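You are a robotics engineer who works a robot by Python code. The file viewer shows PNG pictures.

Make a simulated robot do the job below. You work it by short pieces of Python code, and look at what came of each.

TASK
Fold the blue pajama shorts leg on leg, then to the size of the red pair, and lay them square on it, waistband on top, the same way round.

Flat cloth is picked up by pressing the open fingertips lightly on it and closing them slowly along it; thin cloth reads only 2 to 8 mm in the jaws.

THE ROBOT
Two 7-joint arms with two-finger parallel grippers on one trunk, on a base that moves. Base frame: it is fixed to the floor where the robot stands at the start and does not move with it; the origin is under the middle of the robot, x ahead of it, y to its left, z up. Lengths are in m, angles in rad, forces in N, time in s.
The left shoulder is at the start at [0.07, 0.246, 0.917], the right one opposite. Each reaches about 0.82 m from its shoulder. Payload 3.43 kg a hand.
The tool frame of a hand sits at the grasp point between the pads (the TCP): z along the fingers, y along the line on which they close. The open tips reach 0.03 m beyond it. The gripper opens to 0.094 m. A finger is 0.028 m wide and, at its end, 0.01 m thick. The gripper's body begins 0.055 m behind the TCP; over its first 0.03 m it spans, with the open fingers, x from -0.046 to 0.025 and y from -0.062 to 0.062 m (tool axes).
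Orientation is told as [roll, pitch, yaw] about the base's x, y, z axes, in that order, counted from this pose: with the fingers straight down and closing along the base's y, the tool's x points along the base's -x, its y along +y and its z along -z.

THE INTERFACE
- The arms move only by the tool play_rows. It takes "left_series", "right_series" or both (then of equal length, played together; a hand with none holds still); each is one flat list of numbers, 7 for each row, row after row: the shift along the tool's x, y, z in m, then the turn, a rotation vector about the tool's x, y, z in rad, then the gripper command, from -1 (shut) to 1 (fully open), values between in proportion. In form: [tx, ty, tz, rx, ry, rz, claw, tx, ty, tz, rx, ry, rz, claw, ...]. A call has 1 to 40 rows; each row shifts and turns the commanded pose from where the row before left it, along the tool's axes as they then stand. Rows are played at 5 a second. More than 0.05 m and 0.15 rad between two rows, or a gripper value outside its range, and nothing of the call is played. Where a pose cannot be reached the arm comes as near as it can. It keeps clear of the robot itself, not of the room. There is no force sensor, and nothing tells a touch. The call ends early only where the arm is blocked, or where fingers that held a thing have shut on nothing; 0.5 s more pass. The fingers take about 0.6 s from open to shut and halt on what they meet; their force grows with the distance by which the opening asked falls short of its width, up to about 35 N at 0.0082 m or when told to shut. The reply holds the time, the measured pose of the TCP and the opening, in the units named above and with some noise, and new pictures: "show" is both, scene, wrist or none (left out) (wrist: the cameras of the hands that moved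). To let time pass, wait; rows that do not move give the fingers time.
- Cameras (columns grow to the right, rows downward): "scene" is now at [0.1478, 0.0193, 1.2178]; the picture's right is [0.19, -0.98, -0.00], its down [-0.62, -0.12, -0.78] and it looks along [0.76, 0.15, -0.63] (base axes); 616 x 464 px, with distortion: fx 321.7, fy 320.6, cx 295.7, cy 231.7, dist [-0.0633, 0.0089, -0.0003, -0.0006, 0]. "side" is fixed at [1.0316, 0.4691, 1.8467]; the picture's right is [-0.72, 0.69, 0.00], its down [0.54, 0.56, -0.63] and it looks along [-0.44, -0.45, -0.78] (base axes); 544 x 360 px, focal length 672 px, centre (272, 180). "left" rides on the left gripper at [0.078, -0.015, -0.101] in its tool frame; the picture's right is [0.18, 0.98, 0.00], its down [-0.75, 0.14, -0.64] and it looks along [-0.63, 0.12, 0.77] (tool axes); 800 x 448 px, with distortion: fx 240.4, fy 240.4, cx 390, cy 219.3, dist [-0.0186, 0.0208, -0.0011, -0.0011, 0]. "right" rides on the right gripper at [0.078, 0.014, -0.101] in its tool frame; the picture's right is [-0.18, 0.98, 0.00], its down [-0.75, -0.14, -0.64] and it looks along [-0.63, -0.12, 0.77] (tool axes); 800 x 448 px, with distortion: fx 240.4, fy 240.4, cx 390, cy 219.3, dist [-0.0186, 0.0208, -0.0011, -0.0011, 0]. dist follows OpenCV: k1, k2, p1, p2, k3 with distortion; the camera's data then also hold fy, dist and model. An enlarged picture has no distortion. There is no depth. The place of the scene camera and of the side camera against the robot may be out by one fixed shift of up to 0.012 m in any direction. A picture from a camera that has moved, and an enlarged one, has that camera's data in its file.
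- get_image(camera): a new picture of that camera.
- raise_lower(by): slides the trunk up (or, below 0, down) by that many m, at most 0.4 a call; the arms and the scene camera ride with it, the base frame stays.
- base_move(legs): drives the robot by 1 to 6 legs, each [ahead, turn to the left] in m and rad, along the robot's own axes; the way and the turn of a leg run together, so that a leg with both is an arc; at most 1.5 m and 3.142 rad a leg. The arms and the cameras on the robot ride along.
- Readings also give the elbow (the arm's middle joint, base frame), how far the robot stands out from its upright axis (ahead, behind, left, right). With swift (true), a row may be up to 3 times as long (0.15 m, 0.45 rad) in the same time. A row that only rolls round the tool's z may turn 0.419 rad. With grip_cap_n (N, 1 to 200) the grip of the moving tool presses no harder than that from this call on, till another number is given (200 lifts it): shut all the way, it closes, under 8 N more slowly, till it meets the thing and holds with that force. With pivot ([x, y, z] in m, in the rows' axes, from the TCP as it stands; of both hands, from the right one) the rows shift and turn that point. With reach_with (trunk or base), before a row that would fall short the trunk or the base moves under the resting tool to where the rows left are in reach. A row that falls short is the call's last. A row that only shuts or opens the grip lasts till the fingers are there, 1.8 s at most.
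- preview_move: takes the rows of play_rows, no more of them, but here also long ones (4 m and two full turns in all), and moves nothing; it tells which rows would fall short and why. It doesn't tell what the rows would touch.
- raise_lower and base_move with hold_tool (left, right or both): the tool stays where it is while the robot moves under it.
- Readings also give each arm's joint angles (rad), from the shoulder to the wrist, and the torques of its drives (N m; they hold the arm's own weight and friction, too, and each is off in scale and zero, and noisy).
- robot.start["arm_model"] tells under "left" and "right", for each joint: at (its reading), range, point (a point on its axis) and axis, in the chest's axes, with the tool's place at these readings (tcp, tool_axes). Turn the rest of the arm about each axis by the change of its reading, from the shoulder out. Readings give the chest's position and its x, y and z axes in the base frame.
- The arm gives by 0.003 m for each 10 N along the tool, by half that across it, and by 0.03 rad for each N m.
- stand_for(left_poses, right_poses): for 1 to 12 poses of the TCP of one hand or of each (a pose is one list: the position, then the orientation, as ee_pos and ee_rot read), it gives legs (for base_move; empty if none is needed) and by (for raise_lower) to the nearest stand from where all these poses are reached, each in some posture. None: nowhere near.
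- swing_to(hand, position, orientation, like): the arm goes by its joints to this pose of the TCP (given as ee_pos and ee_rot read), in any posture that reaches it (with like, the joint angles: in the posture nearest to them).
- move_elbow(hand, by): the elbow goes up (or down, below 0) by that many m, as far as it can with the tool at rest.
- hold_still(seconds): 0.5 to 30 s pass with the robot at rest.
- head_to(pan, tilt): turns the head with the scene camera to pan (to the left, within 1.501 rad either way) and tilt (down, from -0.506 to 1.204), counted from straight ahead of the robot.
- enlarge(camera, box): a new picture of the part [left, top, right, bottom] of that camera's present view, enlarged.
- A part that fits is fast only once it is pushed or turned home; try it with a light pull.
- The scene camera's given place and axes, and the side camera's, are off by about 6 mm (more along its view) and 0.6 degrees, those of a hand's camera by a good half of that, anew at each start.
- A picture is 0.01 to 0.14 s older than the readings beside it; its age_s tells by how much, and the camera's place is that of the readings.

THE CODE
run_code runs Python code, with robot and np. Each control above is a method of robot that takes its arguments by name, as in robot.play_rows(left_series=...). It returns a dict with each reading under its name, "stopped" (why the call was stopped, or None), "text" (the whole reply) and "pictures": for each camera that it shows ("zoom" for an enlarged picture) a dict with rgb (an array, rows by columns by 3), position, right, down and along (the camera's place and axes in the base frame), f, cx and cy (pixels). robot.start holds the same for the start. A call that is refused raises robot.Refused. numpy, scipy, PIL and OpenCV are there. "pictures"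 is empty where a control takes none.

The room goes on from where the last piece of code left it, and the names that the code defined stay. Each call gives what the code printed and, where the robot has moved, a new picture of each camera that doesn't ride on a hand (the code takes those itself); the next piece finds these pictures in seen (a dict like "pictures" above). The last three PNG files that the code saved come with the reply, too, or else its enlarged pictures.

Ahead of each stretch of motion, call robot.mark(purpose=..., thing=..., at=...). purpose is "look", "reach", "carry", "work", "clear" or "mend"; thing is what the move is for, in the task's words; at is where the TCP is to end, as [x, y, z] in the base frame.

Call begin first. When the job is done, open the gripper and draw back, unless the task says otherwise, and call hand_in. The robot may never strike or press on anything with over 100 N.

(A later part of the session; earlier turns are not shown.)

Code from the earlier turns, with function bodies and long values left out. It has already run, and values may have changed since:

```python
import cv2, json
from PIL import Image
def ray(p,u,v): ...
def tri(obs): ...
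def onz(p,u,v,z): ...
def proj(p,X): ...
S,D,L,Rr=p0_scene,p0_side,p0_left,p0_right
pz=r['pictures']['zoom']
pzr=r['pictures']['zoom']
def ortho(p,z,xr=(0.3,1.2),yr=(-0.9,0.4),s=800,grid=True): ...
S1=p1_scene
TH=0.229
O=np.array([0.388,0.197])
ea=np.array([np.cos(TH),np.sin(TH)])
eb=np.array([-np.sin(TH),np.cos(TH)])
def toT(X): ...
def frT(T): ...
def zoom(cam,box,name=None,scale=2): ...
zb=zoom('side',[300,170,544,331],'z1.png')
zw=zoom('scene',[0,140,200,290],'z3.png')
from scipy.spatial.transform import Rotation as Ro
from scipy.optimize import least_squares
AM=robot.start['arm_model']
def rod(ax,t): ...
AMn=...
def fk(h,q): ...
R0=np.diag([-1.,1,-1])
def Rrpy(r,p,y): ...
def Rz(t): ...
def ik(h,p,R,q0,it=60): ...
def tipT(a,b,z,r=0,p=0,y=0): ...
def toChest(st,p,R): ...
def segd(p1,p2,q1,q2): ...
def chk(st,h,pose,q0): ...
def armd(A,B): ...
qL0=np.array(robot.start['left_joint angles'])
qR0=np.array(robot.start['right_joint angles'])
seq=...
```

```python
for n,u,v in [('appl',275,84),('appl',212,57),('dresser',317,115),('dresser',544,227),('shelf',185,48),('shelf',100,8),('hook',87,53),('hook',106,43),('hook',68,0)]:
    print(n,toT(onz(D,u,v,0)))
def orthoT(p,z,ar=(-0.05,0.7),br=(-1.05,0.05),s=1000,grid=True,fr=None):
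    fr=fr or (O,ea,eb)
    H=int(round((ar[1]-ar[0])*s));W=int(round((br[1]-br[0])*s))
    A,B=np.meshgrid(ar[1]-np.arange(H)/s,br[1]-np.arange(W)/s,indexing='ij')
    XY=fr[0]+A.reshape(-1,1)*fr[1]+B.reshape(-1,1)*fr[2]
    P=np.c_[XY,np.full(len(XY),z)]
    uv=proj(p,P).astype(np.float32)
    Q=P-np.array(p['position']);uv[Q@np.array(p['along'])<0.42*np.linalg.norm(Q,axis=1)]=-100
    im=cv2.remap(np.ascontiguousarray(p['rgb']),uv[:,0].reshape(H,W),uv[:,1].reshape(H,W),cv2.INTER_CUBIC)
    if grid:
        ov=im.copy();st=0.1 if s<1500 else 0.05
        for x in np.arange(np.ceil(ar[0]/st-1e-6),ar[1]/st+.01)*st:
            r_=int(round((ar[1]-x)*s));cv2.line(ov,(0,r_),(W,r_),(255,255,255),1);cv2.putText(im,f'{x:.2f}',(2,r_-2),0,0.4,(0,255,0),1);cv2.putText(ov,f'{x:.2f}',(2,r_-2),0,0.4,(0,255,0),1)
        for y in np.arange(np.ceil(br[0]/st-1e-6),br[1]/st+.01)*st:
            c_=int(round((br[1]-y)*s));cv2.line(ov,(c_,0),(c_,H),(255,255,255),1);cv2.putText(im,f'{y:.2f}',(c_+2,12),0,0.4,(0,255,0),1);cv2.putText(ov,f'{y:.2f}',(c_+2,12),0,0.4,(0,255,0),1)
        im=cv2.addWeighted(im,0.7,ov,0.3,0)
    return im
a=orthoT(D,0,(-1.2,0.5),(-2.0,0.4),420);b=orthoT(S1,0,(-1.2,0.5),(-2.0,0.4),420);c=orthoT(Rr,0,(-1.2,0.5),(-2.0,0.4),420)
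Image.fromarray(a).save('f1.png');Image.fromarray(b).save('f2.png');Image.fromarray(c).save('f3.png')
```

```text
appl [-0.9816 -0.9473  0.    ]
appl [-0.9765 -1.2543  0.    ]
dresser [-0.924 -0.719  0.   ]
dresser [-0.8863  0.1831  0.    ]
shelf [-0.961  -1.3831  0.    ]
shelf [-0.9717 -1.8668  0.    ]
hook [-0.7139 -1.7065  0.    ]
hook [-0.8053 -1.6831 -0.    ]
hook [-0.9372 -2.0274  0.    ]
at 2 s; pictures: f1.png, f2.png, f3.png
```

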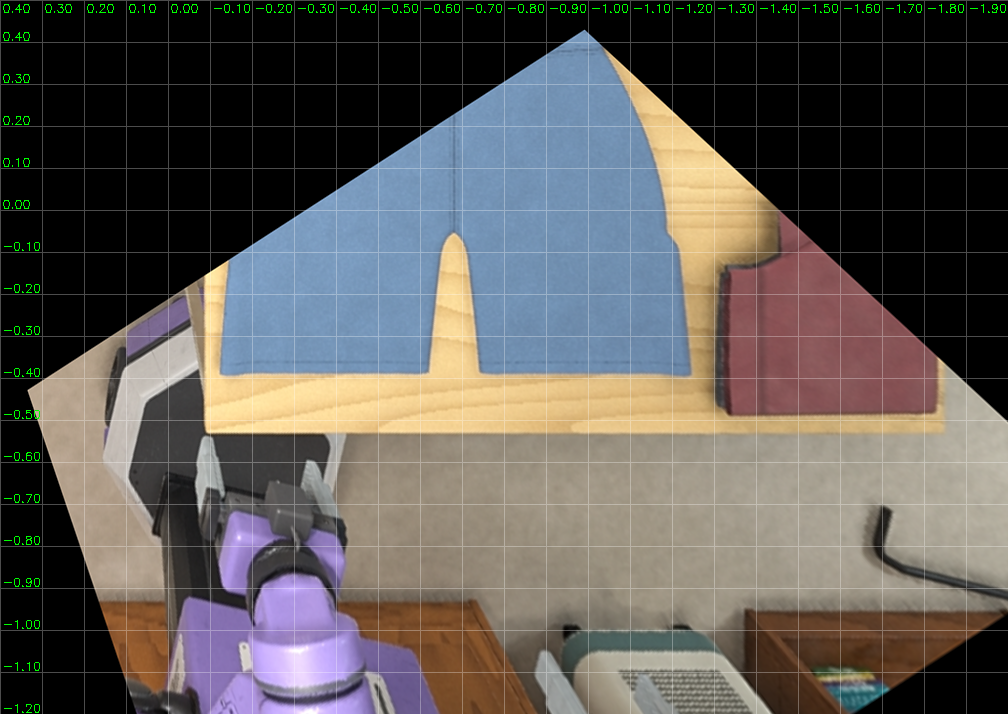

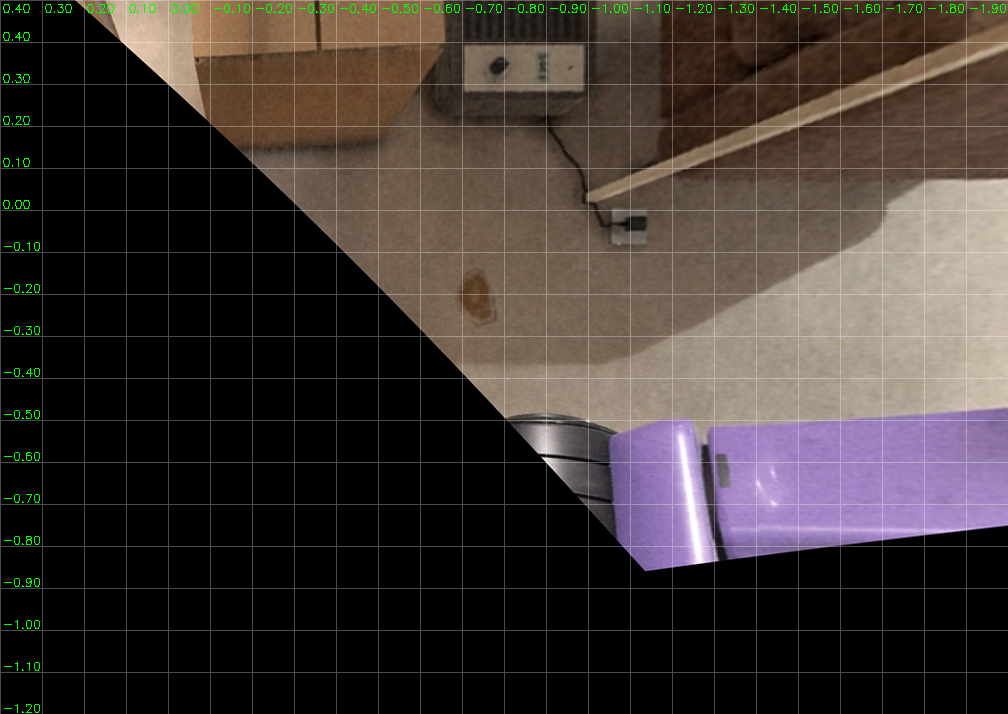

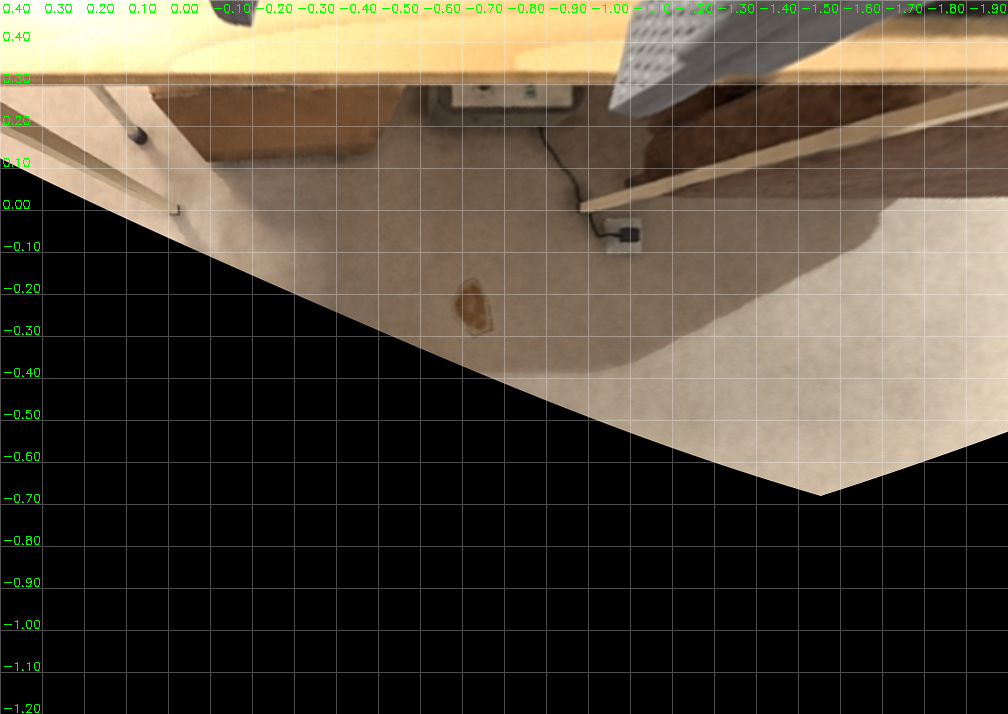

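```python
def runseq(st,seq,ql=qL0,qr=qR0):
    print(st,'socket %.2f leg %.2f'%(np.hypot(st[0]+.1,max(abs(st[1]+1.085)-.045,0)),np.hypot(st[0]-.01,st[1]+.98)))
    for a,b in seq:
        ql,el,dl,Al=chk(st,'left',a,ql);qr,er,dr,Ar=chk(st,'right',b,qr)
        print('  L %.3f %.3f'%(el,dl),ql.round(2),' R %.3f %.3f'%(er,dr),qr.round(2),'d %.3f'%armd(Al,Ar))
seq2=[(tipT(.31,-.365,.80,0,0,-90),tipT(.31,-.58,.80,0,0,-90)),(tipT(.25,-.365,1.08,0,0,-90),tipT(.25,-.58,1.08,0,0,-90))]
runseq((-.17,-.42,-15,1.0),seq2)
seq3=[(tipT(.075,-.70,1.07,25,0),tipT(.29,-.70,1.07,25,0)),(tipT(.075,-.82,.95,40,0),tipT(.29,-.82,.95,40,0)),(tipT(.075,-.94,.84,45,0),tipT(.29,-.94,.84,45,0)),(tipT(.075,-1.0,.88,45,0),tipT(.29,-1.0,.88,45,0))]
for st in [(-.40,-1.02,25,1.05),(-.40,-1.02,35,1.05),(-.40,-1.1,35,1.05),(-.37,-.92,25,1.05),(-.40,-1.1,45,1.05)]:
    runseq(st,seq3)
```

```text
(-0.17, -0.42, -15, 1.0) socket 0.62 leg 0.59
  L 0.000 0.386 [ 2.61  0.34  0.4   2.01 -0.4  -0.98 -0.36]  R 0.000 0.486 [ 2.11  0.23  0.96  1.56 -0.6  -1.39  2.75] d 0.215
  L 0.000 0.448 [ 2.94  0.56  0.8   1.75  0.14 -2.03  0.13]  R 0.000 0.522 [ 2.59  0.26  1.09  1.37  0.1  -2.08  2.93] d 0.215
(-0.4, -1.02, 25, 1.05) socket 0.30 leg 0.41
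  L 0.000 0.561 [ 2.66 -0.32  0.32  1.12  0.22 -1.76  0.58]  R 0.073 0.706 [ 1.89 -0.19  1.24  0.06 -0.22 -1.83  1.33] d 0.147
  L 0.001 0.555 [ 2.31 -0.37  0.87  1.16 -0.35 -1.99  1.33]  R 0.438 0.584 [ 1.65 -0.37  1.51  0.06  0.04 -2.49  0.82] d 0.045
  L 0.141 0.614 [ 1.54 -0.37  1.39  0.78 -0.68 -2.83  2.12]  R 0.480 0.539 [ 1.67 -0.15  1.64  0.06  0.96 -2.83  2.32] d 0.097
  L 0.237 0.646 [ 1.71 -0.37  1.3   0.67 -0.4  -2.83  2.17]  R 0.450 0.526 [ 1.64 -0.04  1.47  0.06  1.16 -2.83  2.3 ] d 0.054
(-0.4, -1.02, 35, 1.05) socket 0.30 leg 0.41
  L 0.001 0.601 [ 2.43 -0.37  0.63  0.77  0.06 -1.99  0.73]  R 0.036 0.664 [ 1.91 -0.02  1.25  0.06 -0.26 -1.91  1.37] d 0.143
  L 0.055 0.592 [ 1.93 -0.37  1.34  0.88 -0.67 -2.48  1.56]  R 0.414 0.543 [ 1.85 -0.21  1.56  0.06  0.79 -2.83  2.4 ] d 0.021
  L 0.252 0.645 [ 1.5  -0.37  1.42  0.72 -0.78 -2.83  2.06]  R 0.000 0.502 [ 1.18  1.22  1.91  1.48 -0.79 -1.15  0.97] d 0.236
  L 0.326 0.675 [ 1.7  -0.37  1.36  0.68 -0.46 -2.83  2.16]  R 0.000 0.492 [ 1.21  1.37  1.95  1.53 -0.66 -1.27  0.95] d 0.292
(-0.4, -1.1, 35, 1.05) socket 0.30 leg 0.43
  L 0.000 0.604 [ 2.41 -0.37  0.3   0.73  0.22 -1.87  0.46]  R 0.081 0.714 [ 1.88 -0.1   1.22  0.06 -0.27 -1.78  1.39] d 0.161
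  L 0.003 0.573 [ 2.2  -0.37  0.94  1.03 -0.55 -1.98  1.17]  R 0.528 0.580 [ 1.66 -0.37  1.53  0.06  0.04 -2.58  0.79] d 0.060
  L 0.136 0.610 [ 1.46 -0.37  1.49  0.81 -1.02 -2.75  1.86]  R 0.486 0.522 [ 1.7  -0.08  1.64  0.06  0.93 -2.83  2.43] d 0.119
  L 0.218 0.633 [ 1.63 -0.37  1.43  0.75 -0.68 -2.83  2.02]  R 0.478 0.503 [ 1.69  0.06  1.52  0.06  1.17 -2.83  2.49] d 0.090
(-0.37, -0.92, 25, 1.05) socket 0.30 leg 0.38
  L 0.000 0.548 [ 2.78 -0.37  0.55  1.21  0.26 -1.84  0.82]  R 0.000 0.627 [ 1.94 -0.03  1.46  0.19 -0.39 -1.99  1.4 ] d 0.133
  L 0.040 0.572 [ 2.05 -0.37  1.28  1.05 -0.33 -2.56  1.91]  R 0.567 0.520 [ 1.86 -0.37  1.7   0.06 -0.14 -2.74  0.49] d 0.007
  L 0.269 0.650 [ 1.62 -0.37  1.27  0.73 -0.37 -2.83  2.33]  R 0.779 0.496 [ 0.94  0.48  2.54  0.29  1.99 -2.83  2.97] d 0.302
  L 0.353 0.689 [ 1.8  -0.37  1.24  0.64 -0.12 -2.83  2.37]  R 0.795 0.495 [ 0.8   0.58  2.54  0.28  2.15 -2.83  2.97] d 0.413
(-0.4, -1.1, 45, 1.05) socket 0.30 leg 0.43
  L 0.100 0.644 [ 2.09 -0.37  0.81  0.21 -0.17 -2.19  0.58]  R 0.044 0.672 [ 1.9   0.07  1.22  0.06 -0.31 -1.86  1.42] d 0.245
  L 0.098 0.610 [ 1.84 -0.37  1.45  0.75 -0.98 -2.37  1.26]  R 0.423 0.540 [ 1.85 -0.19  1.53  0.06  0.71 -2.83  2.37] d 0.035
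  L 0.251 0.641 [ 1.39 -0.37  1.55  0.76 -1.15 -2.78  1.8 ]  R 0.000 0.487 [ 1.23  1.35  1.82  1.56 -0.83 -1.01  1.03] d 0.257
  L 0.312 0.662 [ 1.62 -0.37  1.47  0.76 -0.73 -2.83  2.  ]  R 0.000 0.472 [ 1.26  1.52  1.85  1.63 -0.71 -1.13  1.01] d 0.298
at 2 s; pictures: none, as the robot has not moved
```

```python
def ik(h,p,R,q0,it=60):
    m=AMn[h];lo,hi=m['rng'][:,0]+.05,m['rng'][:,1]-.05;q0=np.clip(q0,lo+1e-3,hi-1e-3);mid=(lo+hi)/2
    def f(q):
        pp,RR,P,A=fk(h,q)
        return np.r_[p-pp,0.3*Ro.from_matrix(R@RR.T).as_rotvec(),0.003*(q-q0),0.004*((q-mid)/(hi-lo)*2)**3]
    s=least_squares(f,q0,bounds=(lo,hi),max_nfev=60)
    return s.x,np.linalg.norm(s.fun[:6])
print('fold1')
seq=[(tipT(.52,-.49,.80,0,-15),tipT(.11,-.62,.80)),(tipT(.52,-.37,.93,-10,-15),tipT(.12,-.53,.98)),(tipT(.52,-.18,.82,-40,-10),tipT(.16,-.37,1.0))]
runseq((-.185,-.30,-40,1.05),seq)
def run1(st,h,seq):
    q=qL0 if h=='left' else qR0;print(st,h)
    for a in seq:
        q,e,d,A=chk(st,h,a,q);print('  %.3f %.3f'%(e,d),q.round(2),'wrist',A[2].round(2),'elb',A[1].round(2))
for hd in (-40,0,20,35): run1((-.185,-.30,hd,1.05),'right',[tipT(.16,-.37,1.0)])
run1((-.185,-.30,35,1.05),'right',[tipT(.12,-.2,1.02,-20),tipT(.11,-.05,.82,-40),tipT(.555,-.24,.80,0,0,90),tipT(.555,-.24,.80,0,0,-90),tipT(.35,-.24,1.0,0,0,-90)])
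run1((-.29,-.34,5,1.05),'right',[tipT(.35,-.24,1.0,0,0,-90),tipT(.06,-.24,.82,35,0,-90)])
run1((-.29,-.34,5,1.05),'right',[tipT(.35,-.24,1.0,0,0,90),tipT(.06,-.24,.82,-35,0,90)])
runseq((-.29,-.34,5,1.05),[(tipT(.30,-.08,.80,0,0,90),tipT(.30,-.30,.80,0,0,90)),(tipT(.2,-.08,1.1,0,0,90),tipT(.2,-.30,1.1,0,0,90))])
seq3=[(tipT(.29,-.70,1.09),tipT(.075,-.70,1.09)),(tipT(.29,-.82,.97,15),tipT(.075,-.82,.97,15)),(tipT(.29,-.95,.83,20),tipT(.075,-.95,.83,20))]
for st in [(-.27,-.78,-25,1.1),(-.27,-.70,-35,1.1),(-.27,-.66,-45,1.1)]: runseq(st,seq3)
for u,v in [(484,191),(366,108),(372,35),(440,0)]:
    print([onz(D,u,v,z) for z in (0.65,0.7,0.75,0.95,1.0)])
```

```text
fold1
(-0.185, -0.3, -40, 1.05) socket 0.74 leg 0.71
  L 0.000 0.551 [ 2.14  0.01 -0.06  1.19  0.06 -0.88  1.  ]  R 0.000 0.410 [ 1.81  0.52  1.24  1.91 -0.98 -1.56  1.1 ] d 0.328
  L 0.000 0.479 [ 2.68  0.3  -0.16  1.6   0.04 -0.85  0.71]  R 0.000 0.436 [ 2.18  0.31  1.42  1.8  -0.43 -1.8   1.28] d 0.342
  L 0.000 0.483 [ 2.8   0.87 -0.67  1.58  0.74 -0.97 -0.44]  R 0.000 0.508 [ 2.25 -0.17  1.52  1.45 -0.32 -1.81  1.45] d 0.252
(-0.185, -0.3, -40, 1.05) right
  0.000 0.508 [ 2.24 -0.17  1.52  1.45 -0.32 -1.82  1.45] wrist [0.31 0.17 0.17] elb [ 0.29 -0.17  0.17]
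(-0.185, -0.3, 0, 1.05) right
  0.000 0.368 [ 2.36  0.63  1.35  2.08 -0.33 -1.82  1.93] wrist [ 0.35 -0.07  0.17] elb [ 0.25 -0.39  0.17]
(-0.185, -0.3, 20, 1.05) right
  0.000 0.293 [ 2.5   1.09  1.28  2.37 -0.22 -2.04  2.28] wrist [ 0.3  -0.18  0.17] elb [ 0.17 -0.49  0.12]
(-0.185, -0.3, 35, 1.05) right
  0.022 0.242 [ 2.57  1.42  1.33  2.46  0.12 -2.48  2.73] wrist [ 0.26 -0.26  0.18] elb [ 0.11 -0.53  0.06]
(-0.185, -0.3, 35, 1.05) right
  0.000 0.395 [ 2.65  0.39  1.08  1.97  0.12 -2.03  2.48] wrist [ 0.35 -0.03  0.18] elb [ 0.21 -0.33  0.24]
  0.000 0.565 [ 1.9  -0.35  0.93  1.09  0.07 -2.26  2.58] wrist [ 0.47  0.15 -0.06] elb [ 0.33 -0.12  0.07]
  0.000 0.586 [ 1.72  0.68  1.15  0.92 -0.78 -1.66 -0.28] wrist [ 0.64 -0.38 -0.03] elb [ 0.31 -0.41  0.02]
  0.000 0.586 [ 2.    0.4   0.29  0.92 -0.1  -1.34  2.53] wrist [ 0.64 -0.38 -0.03] elb [ 0.33 -0.35  0.09]
  0.000 0.437 [ 2.92  0.33  0.2   1.79  0.02 -1.43  2.87] wrist [ 0.47 -0.26  0.17] elb [ 0.16 -0.34  0.26]
(-0.29, -0.34, 5, 1.05) right
  0.034 0.667 [ 1.92 -0.35  1.05  0.21 -0.16 -2.12  2.93] wrist [0.61 0.03 0.16] elb [ 0.32 -0.12  0.08]
  0.098 0.368 [ 2.92 -0.35  0.82  2.11 -0.35 -0.42  2.95] wrist [0.3  0.03 0.  ] elb [ 0.15 -0.13  0.25]
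(-0.29, -0.34, 5, 1.05) right
  0.034 0.667 [ 1.92 -0.35  1.11  0.2  -0.21 -2.13 -0.21] wrist [0.61 0.03 0.16] elb [ 0.32 -0.12  0.08]
  0.000 0.368 [ 1.94 -0.05  1.25  2.08 -1.35 -1.78  1.25] wrist [ 0.23  0.08 -0.05] elb [ 0.34 -0.2   0.09]
(-0.29, -0.34, 5, 1.05) socket 0.73 leg 0.71
  L 0.000 0.543 [ 2.19 -0.1  -0.02  1.24  0.39 -1.11  1.81]  R 0.000 0.573 [ 1.69  0.1   1.26  1.03 -0.81 -1.65 -0.1 ] d 0.220
  L 0.000 0.518 [ 2.86  0.07  0.16  1.39  0.45 -1.79  2.18]  R 0.000 0.557 [ 2.31  0.14  1.3   1.15 -0.08 -2.18  0.25] d 0.220
(-0.27, -0.78, -25, 1.1) socket 0.31 leg 0.34
  L 0.000 0.459 [ 2.77  0.83  0.61  1.69 -0.25 -1.94  1.56]  R 0.003 0.551 [ 2.37 -0.35  1.56  1.21 -0.16 -1.91  1.74] d 0.167
  L 0.000 0.495 [ 2.34  0.38  0.72  1.51 -0.36 -1.76  1.69]  R 0.000 0.424 [ 2.02  0.2   1.44  1.85 -0.65 -1.4   1.52] d 0.189
  L 0.000 0.592 [ 1.79 -0.07  0.82  0.86 -0.43 -1.83  1.75]  R 0.000 0.391 [ 1.73  0.59  1.22  1.99 -0.98 -1.19  1.16] d 0.192
(-0.27, -0.7, -35, 1.1) socket 0.38 leg 0.40
  L 0.000 0.448 [ 2.8   0.9   0.62  1.74 -0.27 -1.99  1.78]  R 0.000 0.535 [ 2.37 -0.28  1.55  1.29 -0.16 -1.89  1.55] d 0.187
  L 0.000 0.502 [ 2.32  0.43  0.71  1.48 -0.33 -1.81  1.82]  R 0.000 0.442 [ 2.    0.21  1.42  1.77 -0.58 -1.47  1.28] d 0.199
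  L 0.000 0.610 [ 1.72 -0.07  0.8   0.66 -0.35 -1.92  1.8 ]  R 0.000 0.442 [ 1.7   0.51  1.25  1.77 -0.83 -1.3   0.87] d 0.193
(-0.27, -0.66, -45, 1.1) socket 0.42 leg 0.43
  L 0.000 0.429 [ 2.92 -0.31 -0.59  1.83  0.85 -1.57  0.59]  R 0.000 0.546 [ 2.37 -0.35  1.57  1.22 -0.16 -1.91  1.41] d 0.051
  L 0.000 0.487 [ 2.58 -0.16 -0.13  1.56  0.42 -1.43  1.15]  R 0.000 0.477 [ 1.97  0.08  1.43  1.61 -0.52 -1.54  1.1 ] d 0.151
  L 0.000 0.598 [ 1.9  -0.14  0.13  0.81  0.23 -1.67  1.57]  R 0.000 0.495 [ 1.66  0.3   1.28  1.52 -0.72 -1.41  0.7 ] d 0.186
[array([0.039 , 0.1301, 0.65  ]), array([0.0805, 0.1443, 0.7   ]), array([0.122 , 0.1585, 0.75  ]), array([0.2879, 0.2151, 0.95  ]), array([0.3293, 0.2293, 1.    ])]
[array([ 0.0311, -0.2286,  0.65  ]), array([ 0.0729, -0.1994,  0.7   ]), array([ 0.1147, -0.1703,  0.75  ]), array([ 0.2819, -0.0537,  0.95  ]), array([ 0.3237, -0.0245,  1.    ])]
[array([-0.1963, -0.4043,  0.65  ]), array([-0.145 , -0.3678,  0.7   ]), array([-0.0937, -0.3314,  0.75  ]), array([ 0.1115, -0.1854,  0.95  ]), array([ 0.1628, -0.1489,  1.    ])]
[array([-0.4602, -0.3705,  0.65  ]), array([-0.3978, -0.3355,  0.7   ]), array([-0.3355, -0.3004,  0.75  ]), array([-0.0862, -0.1601,  0.95  ]), array([-0.0239, -0.125 ,  1.    ])]
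at 2 s; pictures: none, as the robot has not moved
```

```python
RT=Rz(TH)
def W(pose):  # table-frame pose -> base frame
    return frT(pose[0]),RT@pose[1]
def cur(r,h): return np.array(r[h+'_ee_pos']),Rrpy(*r[h+'_ee_rot'])
def stand(r):
    x,y,hd=r['robot x, y, heading'];t=toT([x,y]);return (t[0],t[1],np.degrees(hd-TH),r['chest position'][2])
def rep(r):
    global last;last=r
    print('t',r['time_s'],'stopped',r['stopped'],'stand',np.round(stand(r),3))
    for h in('left','right'):
        p,R=cur(r,h);tip=toT(p+0.03*R[:,2]);e=Ro.from_matrix(RT.T@R@R0).as_euler('xyz',degrees=True)
        print(h,'tip',tip.round(4),'rpy',e.round(1),'open',r[h+'_opening'],'q',r[h+'_joint angles'],'tau',r[h+'_joint torques'],'elb',toT(r[h+'_elbow']).round(2))
robot.mark(purpose='reach',thing='blue pajama shorts, right leg',at=list(frT([.11,-.63,.83])))
r=robot.raise_lower(by=0.13);rep(r)
r=robot.base_move(legs=[[0.208,-0.76]]);rep(r);print(r['text'])
```

```text
t 3.7 stopped None stand [ -0.425  -0.104 -13.178   1.047]
left tip [ 0.1579 -0.013   1.2144] rpy [  0.   -0.1 -13. ] open 0.094 q [2.574, 0.04, 0.255, 0.613, 0.883, -2.606, 1.192] tau [16.11, 0.62, 0.82, -6.09, 0.19, -0.02, 0.0] elb [-0.12  0.08  1.28]
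right tip [-0.0902 -0.3678  1.1735] rpy [  0.   -0.1 -13.1] open 0.094 q [2.697, 0.709, 1.199, 1.634, 0.26, -2.489, 1.897] tau [10.21, -2.88, 4.54, -5.08, 0.24, -0.04, -0.02] elb [-0.34 -0.55  1.26]
t 6.2 stopped None stand [ -0.255  -0.221 -55.863   1.046]
left tip [ 0.2345 -0.5454  1.2159] rpy [  0.   -0.2 -55.8] open 0.094 q [2.574, 0.04, 0.255, 0.611, 0.887, -2.611, 1.194] tau [15.89, 0.91, 0.94, -5.23, 0.05, 0.15, -0.12] elb [ 0.09 -0.29  1.28]
right tip [-0.1888 -0.6371  1.1746] rpy [  0.   -0.2 -55.9] open 0.094 q [2.7, 0.707, 1.197, 1.634, 0.26, -2.487, 1.894] tau [9.42, -2.5, 4.33, -5.05, 0.02, 0.0, -0.09] elb [-0.49 -0.6   1.26]
time_s: 6.2
left_ee_pos: [0.7401, -0.2808, 1.2459]
left_ee_rot: [0.0, -0.004, -0.745]
left_opening: 0.094
left_joint angles: [2.574, 0.04, 0.255, 0.611, 0.887, -2.611, 1.194]
left_joint torques: [15.89, 0.91, 0.94, -5.23, 0.05, 0.15, -0.12]
left_elbow: [0.545, -0.06, 1.276]
right_ee_pos: [0.3487, -0.4663, 1.2046]
right_ee_rot: [0.0, -0.003, -0.747]
right_opening: 0.094
right_joint angles: [2.7, 0.707, 1.197, 1.634, 0.26, -2.487, 1.894]
right_joint torques: [9.42, -2.5, 4.33, -5.05, 0.02, 0.0, -0.09]
right_elbow: [0.044, -0.501, 1.257]
trunk travel left (down, up): [-0.627, 0.213]
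robot x, y, heading: [0.1898, -0.076, -0.746]
stands out: [0.6, 0.27, 0.31, 0.49]
chest position: [0.1913, -0.0733, 1.0465]
chest axes: [[0.7336, -0.6796, 0.0011], [0.6796, 0.7336, -0.0008], [-0.0003, 0.0013, 1.0]]
head pan, tilt: [-0.552, 0.681]
at 6 s; pictures: scene, side
```

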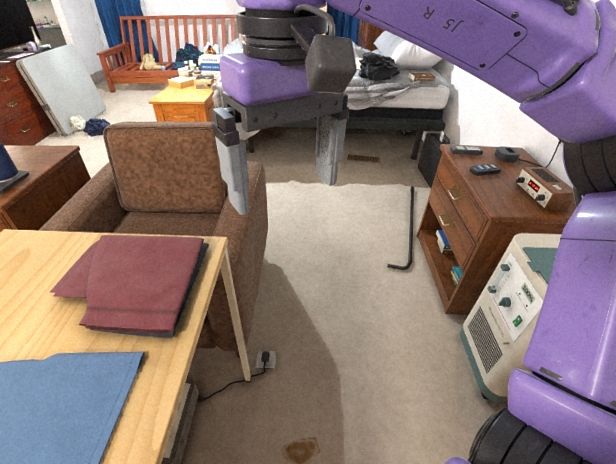

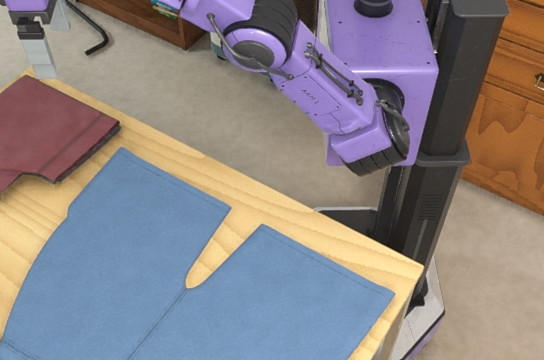

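```python
S2=seen['scene']
zr2=zoom('scene',[30,205,240,363],'z1.png')
L2=robot.get_image(camera='left')['pictures']['left'];R2=robot.get_image(camera='right')['pictures']['right']
Image.fromarray(L2['rgb']).save('l.png')
Image.fromarray(orthoT(zr2,0.827,(0,0.42),(-1.05,-0.6),2000)).save('o1.png')
robot.mark(purpose='look',thing='blue pajama shorts',at=list(last['right_ee_pos']))
r=robot.head_to(pan=0.45,tilt=0.85);S3=r['pictures']['scene']
```

```text
at 8 s; pictures: scene, side, z1.png, l.png, o1.png
```

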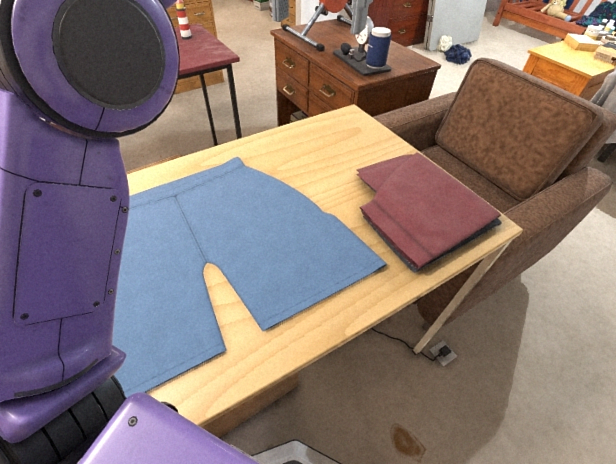

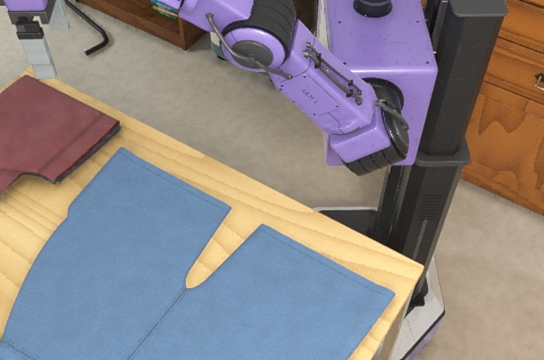

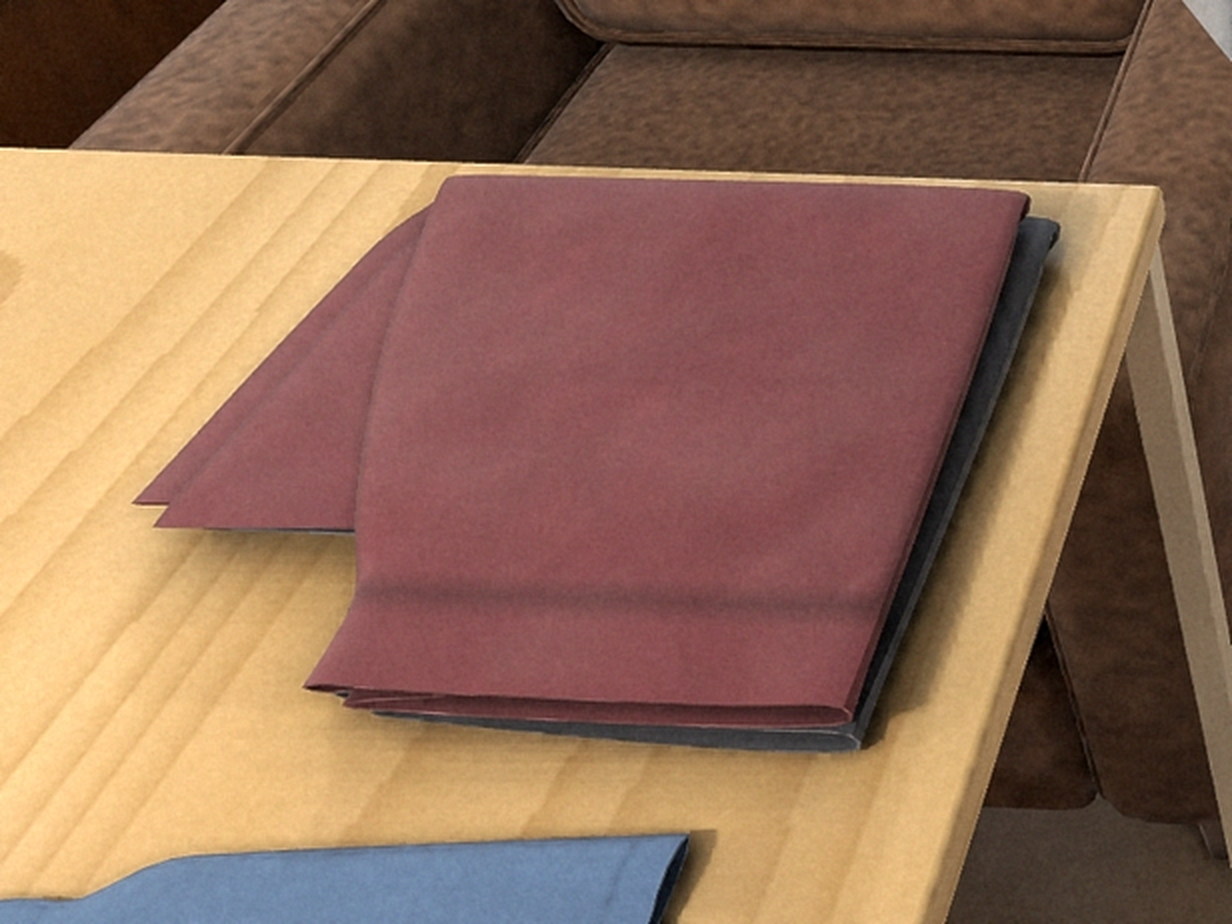

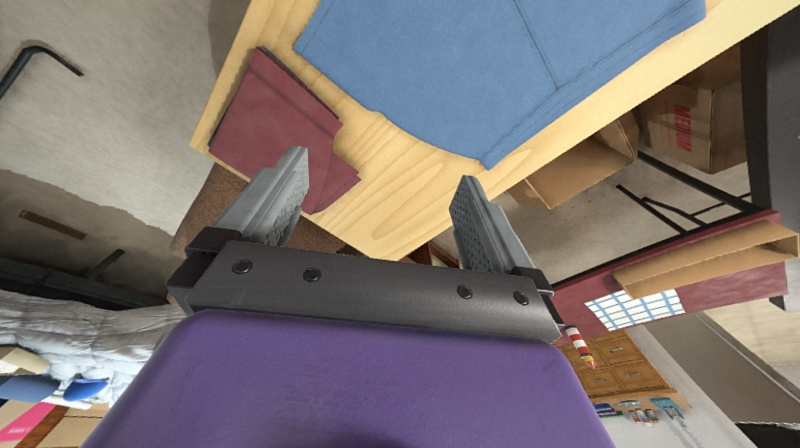

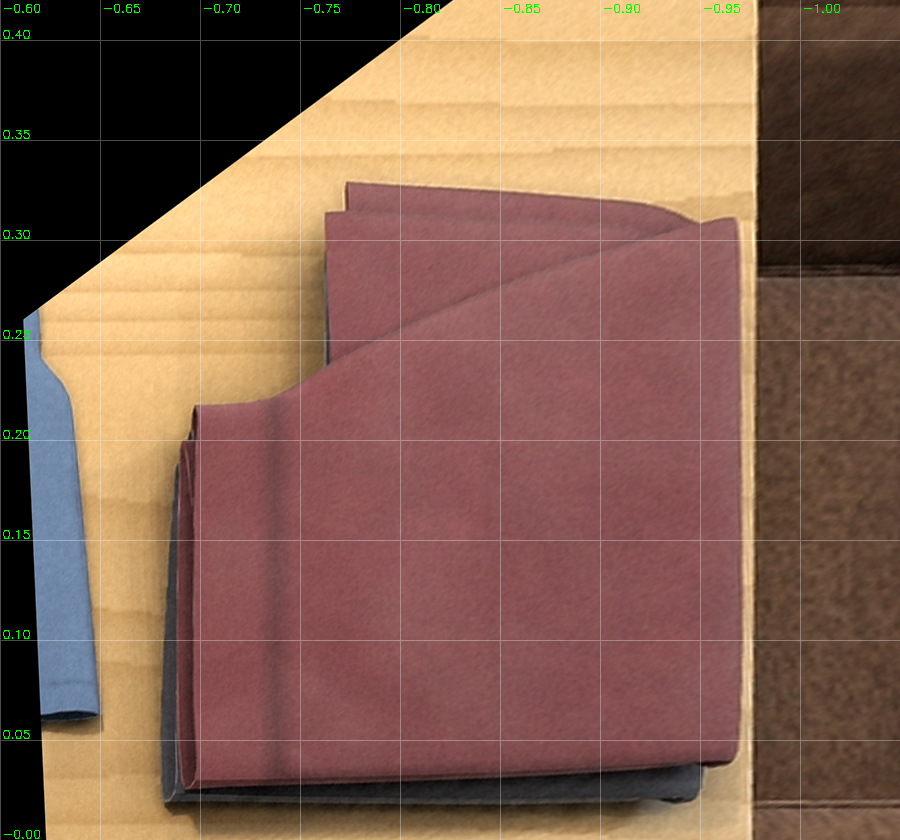

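```python
from scipy.interpolate import PchipInterpolator
from scipy.spatial.transform import Slerp
def G(w): return float(np.clip(2*w/0.094-1,-1,1))
def state(r,h):
    p,R=cur(r,h);tip=toT(p+0.03*R[:,2]);e=Ro.from_matrix(RT.T@R@R0).as_euler('xyz',degrees=True)
    return np.r_[tip,e]
def rows_from(p,R,states,ws):
    out=[]
    for s,w in zip(states,ws):
        p2,R2=W(tipT(*s))
        out+=list(R.T@(p2-p))+list(Ro.from_matrix(R.T@R2).as_rotvec())+[G(w)]
        p,R=p2,R2
    return [float(x) for x in out]
def spline(way,n,ts=None,ease=True):
    way=np.array(way,float);ts=np.linspace(0,1,len(way)) if ts is None else np.array(ts,float)
    u=np.arange(1,n+1)/n
    if ease: u=0.5*u+0.5*(0.5-0.5*np.cos(np.pi*u))
    return PchipInterpolator(ts,way,axis=0)(u)
CMD={}   # last commanded state (a,b,z,roll,pitch,yaw,width), table frame, fingertip
def sync(h,w=None):
    CMD[h]=np.r_[state(last,h),CMD[h][6] if w is None else w]
def mk(h,traj):
    traj=np.array(traj,float);p,R=W(tipT(*CMD[h][:6]))
    rows=rows_from(p,R,traj[:,:6],traj[:,6]);a=np.array(rows).reshape(-1,7)
    return rows,np.linalg.norm(a[:,:3],axis=1).max(),np.linalg.norm(a[:,3:6],axis=1).max()
def play(left=None,right=None,preview=False,show=None,**kw):
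    args={}
    for h,t in(('left',left),('right',right)):
        if t is not None:
            rows,ms,mr=mk(h,t);args[h+'_series']=rows
            if preview or ms>.05 or mr>.15: print(h,'n',len(t),'max step %.3f rot %.3f'%(ms,mr))
    if preview:
        r=robot.preview_move(**args);print(r['text']);return r
    if show: args['show']=show
    r=robot.play_rows(**args,**kw)
    for h,t in(('left',left),('right',right)):
        if t is not None: CMD[h]=np.array(t[-1],float)
    rep(r)
    if r['stopped']: print(r['text'])
    return r
sync('left',.094);sync('right',.094)
tl=spline([CMD['left'],[.42,-.53,1.03,0,-12,-20,.07],[.515,-.52,.86,0,-22,0,.05]],16)
tr=spline([CMD['right'],[.03,-.635,1.03,0,0,-20,.07],[.11,-.635,.86,0,0,0,.05]],16)
play(tl,tr,preview=True)
tl2=np.vstack([tl,spline([tl[-1],[.515,-.52,.798,0,-22,0,.05]],3)]);tr2=np.vstack([tr,spline([tr[-1],[.11,-.635,.798,0,0,0,.05]],3)])
play(tl2,tr2,preview=True)
```

```text
left n 16 max step 0.038 rot 0.094
right n 16 max step 0.038 rot 0.090
every row is in reach
left n 19 max step 0.038 rot 0.094
right n 19 max step 0.038 rot 0.090
every row is in reach
at 8 s; pictures: scene, side
```

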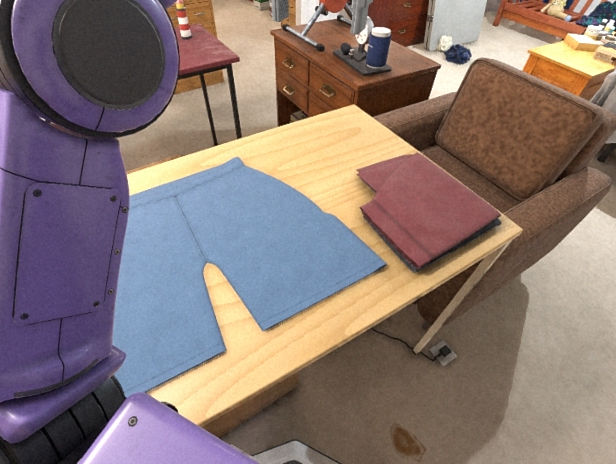

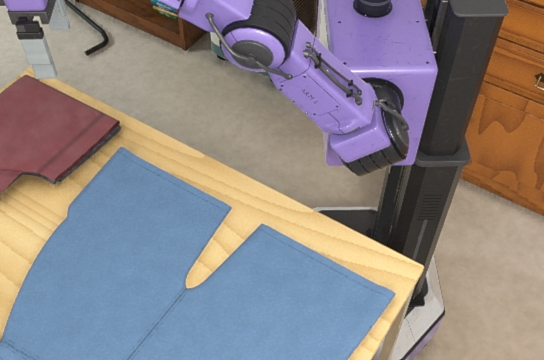

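```python
zs3=zoom('scene',[120,130,400,340])
robot.mark(purpose='reach',thing='blue pajama shorts, waist and hem corners of the right leg',at=list(frT([.11,-.635,.83])))
r=play(tl,tr,show='wrist')
L3=r['pictures']['left'];R3=r['pictures']['right']
Image.fromarray(L3['rgb']).save('l.png');Image.fromarray(R3['rgb']).save('r.png')
Image.fromarray(np.hstack([orthoT(L3,0.802,(0.35,0.65),(-0.65,-0.35),2000),orthoT(R3,0.802,(-0.02,0.28),(-0.78,-0.48),2000)])).save('o1.png')
```

```text
t 11.4 stopped None stand [ -0.255  -0.221 -55.863   1.046]
left tip [ 0.5151 -0.5216  0.8594] rpy [  0.2 -21.8  -0.1] open 0.0508 q [2.1, 0.154, -0.274, 0.929, 0.161, -1.04, 1.07] tau [20.1, -2.07, -1.29, -6.55, -0.19, 0.23, -0.11] elb [ 0.18 -0.33  1.17]
right tip [ 0.1104 -0.6368  0.8591] rpy [0.  0.1 0.2] open 0.0511 q [1.653, -0.028, 1.548, 1.025, -0.855, -1.944, 0.707] tau [17.03, 0.86, 6.16, -0.05, 0.05, 0.07, -0.09] elb [-0.23 -0.63  1.07]
at 11 s; pictures: scene, side, l.png, r.png, o1.png
```

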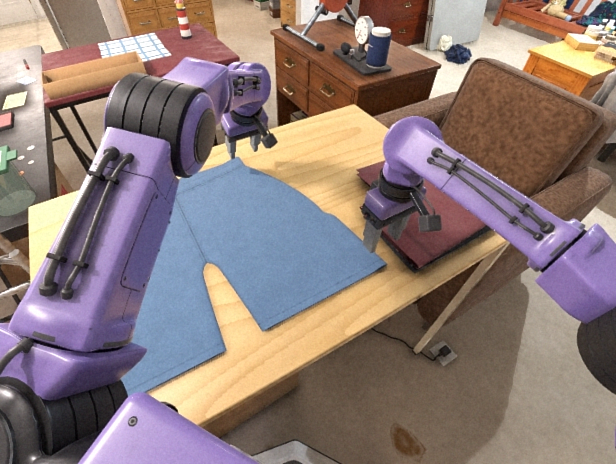

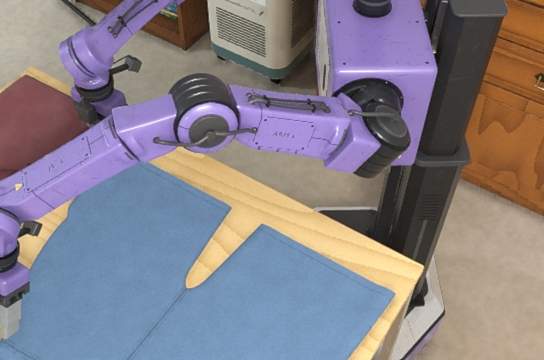

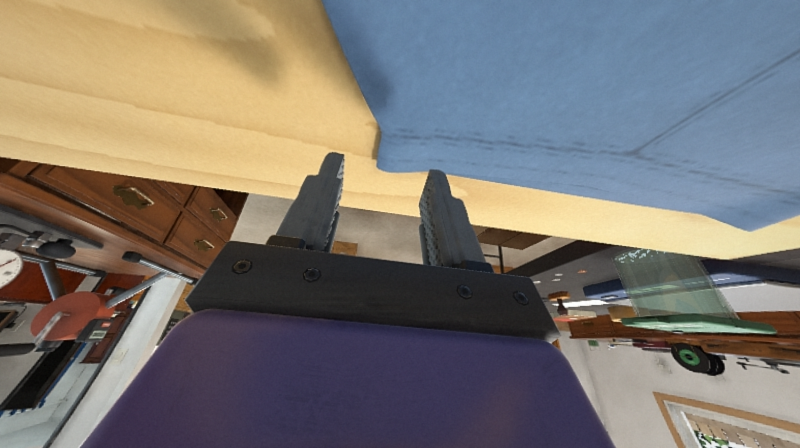

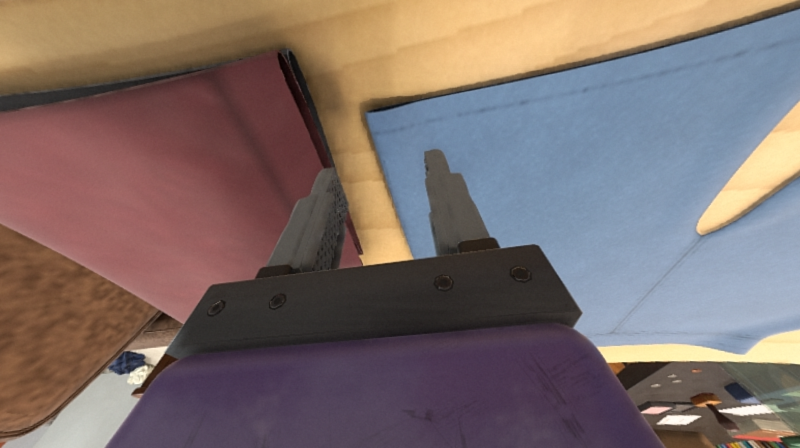

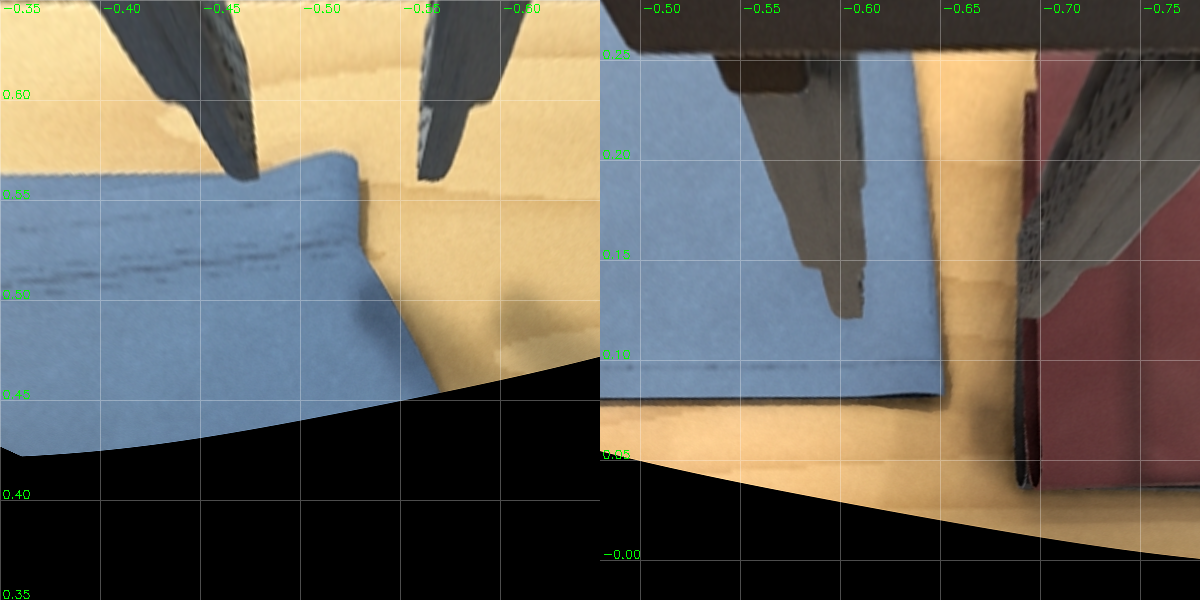

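```python
CAL={c:np.zeros(6) for c in('scene','side','left','right')}
def cal(p,c,x=None):
    x=CAL[c] if x is None else x
    if c is None: return p
    M=np.array([p['right'],p['down'],p['along']]).T
    M2=M@Ro.from_rotvec(x[3:]).as_matrix()
    q=dict(p);q['position']=np.array(p['position'])+M@x[:3];q['right'],q['down'],q['along']=M2.T
    return q
def tosrc(pz_,src,u,v):  # zoom pixel -> source picture pixel
    o,d=ray(pz_,u,v);return proj(src,o+d)[0]
obs={
'crotch':[('right',R3,701,235),('scene',S3,207,262),('side',D,188,288),('left',L,226,161),('right',Rr,468,246),('scene',S,388,220),('scene',S1,*tosrc(zw,S1,983/2,557/2))],
'junc':[('left',L3,637,152),('left',L2,558,89),('scene',S3,176,196),('right',R3,613,333),('scene',S1,*tosrc(zw,S1,734/2,315/2)),('scene',S,366.5,168)],
'RO':[('right',R3,366,112),('left',L2,294,47),('scene',S3,386,265),('side',D,*tosrc(pz,D,273,218)),('scene',S2,*tosrc(zr2,S2,688/2,833/2)),('scene',S1,*tosrc(pzr,S1,374/2,737/2)),('scene',S,579,279)],
'RI':[('scene',S,434,286),('side',D,231,208),('left',L,126,31),('right',Rr,428,186),('scene',S3,264,330),('scene',S1,222,267.5)],
'LI':[('scene',S,393.5,287),('side',D,262,224),('left',L,179,32),('scene',S3,226,351),('scene',S1,187,289.5)],
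'LO':[('scene',S,231.5,288),('side',D,394,291),('left',L,385,21),('right',Rr,671,98)],
'tNL':[('scene',S,214,333),('side',D,*tosrc(zb,D,553/2,430/2)),('right',Rr,714,12)],
'tNR':[('scene',S1,*tosrc(pzr,S1,1173/2,467/2)),('side',D,*tosrc(pz,D,68,37)),('scene',S2,*tosrc(zr2,S2,1160/2,187/2)),('left',L2,190,145),('scene',S3,522,229),('right',Rr,155,252)],
'tFR':[('scene',S1,*tosrc(pzr,S1,222/2,106/2)),('left',L2,388,265),('scene',S3,353,105)],
'rNL':[('scene',S1,*tosrc(pzr,S1,578/2,690/2)),('side',D,*tosrc(pz,D,269,161)),('scene',S2,*tosrc(zr2,S2,851/2,710/2)),('right',R3,279,53),('left',L2,257,47)],
'rWF':[('scene',S1,*tosrc(pzr,S1,131/2,472/2)),('side',D,*tosrc(pz,D,124,293)),('scene',S2,*tosrc(zr2,S2,304/2,686/2)),('left',L2,340,124)],
'rNR':[('scene',S1,*tosrc(pzr,S1,1018/2,386/2)),('side',D,*tosrc(pz,D,57,55)),('scene',S2,*tosrc(zr2,S2,1028/2,194/2))],
'rH':[('scene',S1,*tosrc(pzr,S1,66/2,309/2)),('scene',S2,*tosrc(zr2,S2,132/2,503/2)),('left',L2,361,180)],
}
names=list(obs);cams=list(CAL)
X0=np.array([tri([(p,u,v) for c,p,u,v in obs[n]])[0] for n in names])
def res(x):
    C={c:x[6*i:6*i+6] for i,c in enumerate(cams)};X=x[24:].reshape(-1,3);out=[]
    for n,Xi in zip(names,X):
        for c,p,u,v in obs[n]: out+=list((proj(cal(p,c,C[c]),Xi)[0]-[u,v])/0.8)
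    for c in cams:
        k=1 if c in('scene','side') else .55
        out+=list(C[c][:3]/(.005*k))+list(C[c][3:]/(.007*k))
    zt=[X[names.index(n)][2] for n in('tNL','tNR','tFR')]
    out+=[(zt[0]-zt[1])/.001,(zt[1]-zt[2])/.001]
    return np.array(out)
s=least_squares(res,np.r_[np.zeros(24),X0.ravel()],loss='soft_l1',x_scale=0.005)
for i,c in enumerate(cams): CAL[c]=s.x[6*i:6*i+6];print(c,CAL[c])
for n,Xi in zip(names,s.x[24:].reshape(-1,3)): print(n,toT(Xi),[np.round(np.linalg.norm(proj(cal(p,c),Xi)[0]-[u,v]),1) for c,p,u,v in obs[n]])
```

```text
scene [-0.0038 -0.0029 -0.0127 -0.0113 -0.0056 -0.0077]
side [-0.0002 -0.0008 -0.0062 -0.0021  0.001  -0.0011]
left [ 0.0009 -0.0012 -0.0039 -0.0044 -0.0039 -0.0005]
right [ 0.0031 -0.0023  0.003  -0.003  -0.0001  0.0019]
crotch [ 0.2707 -0.3298  0.8   ] [np.float64(0.3), np.float64(0.3), np.float64(0.9), np.float64(0.5), np.float64(1.1), np.float64(0.8), np.float64(0.4)]
junc [ 0.5001 -0.3273  0.8022] [np.float64(0.1), np.float64(0.4), np.float64(0.9), np.float64(0.1), np.float64(0.5), np.float64(0.8)]
RO [ 0.0822 -0.6462  0.8044] [np.float64(0.6), np.float64(2.1), np.float64(1.1), np.float64(0.5), np.float64(1.1), np.float64(0.4), np.float64(0.7)]
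RI [ 0.0824 -0.367   0.7982] [np.float64(1.0), np.float64(0.1), np.float64(0.4), np.float64(0.9), np.float64(0.5), np.float64(1.3)]
LI [ 0.0815 -0.2951  0.799 ] [np.float64(0.5), np.float64(0.2), np.float64(1.7), np.float64(1.4), np.float64(1.1)]
LO [ 0.0792 -0.0152  0.8068] [np.float64(0.6), np.float64(1.4), np.float64(0.6), np.float64(0.4)]
tNL [-0.0032  0.0035  0.7961] [np.float64(0.4), np.float64(0.3), np.float64(0.3)]
tNR [ 0.0018 -0.9947  0.7962] [np.float64(0.4), np.float64(0.4), np.float64(0.6), np.float64(0.8), np.float64(0.8), np.float64(0.3)]
tFR [ 0.6514 -0.9818  0.7961] [np.float64(32.9), np.float64(0.6), np.float64(1.4)]
rNL [ 0.0379 -0.6845  0.8231] [np.float64(1.2), np.float64(0.7), np.float64(1.2), np.float64(0.2), np.float64(0.2)]
rWF [ 0.2286 -0.6844  0.8234] [np.float64(0.4), np.float64(0.5), np.float64(0.2), np.float64(2.8)]
rNR [ 0.0475 -0.9506  0.8289] [np.float64(0.3), np.float64(0.2), np.float64(0.1)]
rH [ 0.3489 -0.7645  0.8171] [np.float64(0.5), np.float64(0.2), np.float64(0.8)]
at 11 s; pictures: none, as the robot has not moved
```

```python
Image.fromarray(np.hstack([orthoT(cal(L3,'left'),0.801,(0.35,0.65),(-0.65,-0.35),2000),orthoT(cal(R3,'right'),0.801,(-0.02,0.28),(-0.78,-0.48),2000)])).save('o1.png')
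a=orthoT(cal(S,'scene'),0.80);b=orthoT(cal(S3,'scene'),0.80)
Image.fromarray(a).save('o2.png')
Image.fromarray(orthoT(cal(zr2,'scene'),0.824,(0,0.42),(-1.05,-0.6),2000)).save('o3.png')
# finger check
for h,p in(('left',L3),('right',R3)):
    P,R=cur(last,h);w=last[h+'_opening']
    print(h,[proj(cal(p,h),P+R@np.array([.014,sg*w/2,.03]))[0] for sg in(-1,1)])
```

```text
left [array([350.4629, 157.1153]), array([432.5434, 171.1737])]
right [array([339.1298, 169.3584]), array([425.2816, 154.2975])]
at 11 s; pictures: o1.png, o2.png, o3.png
```

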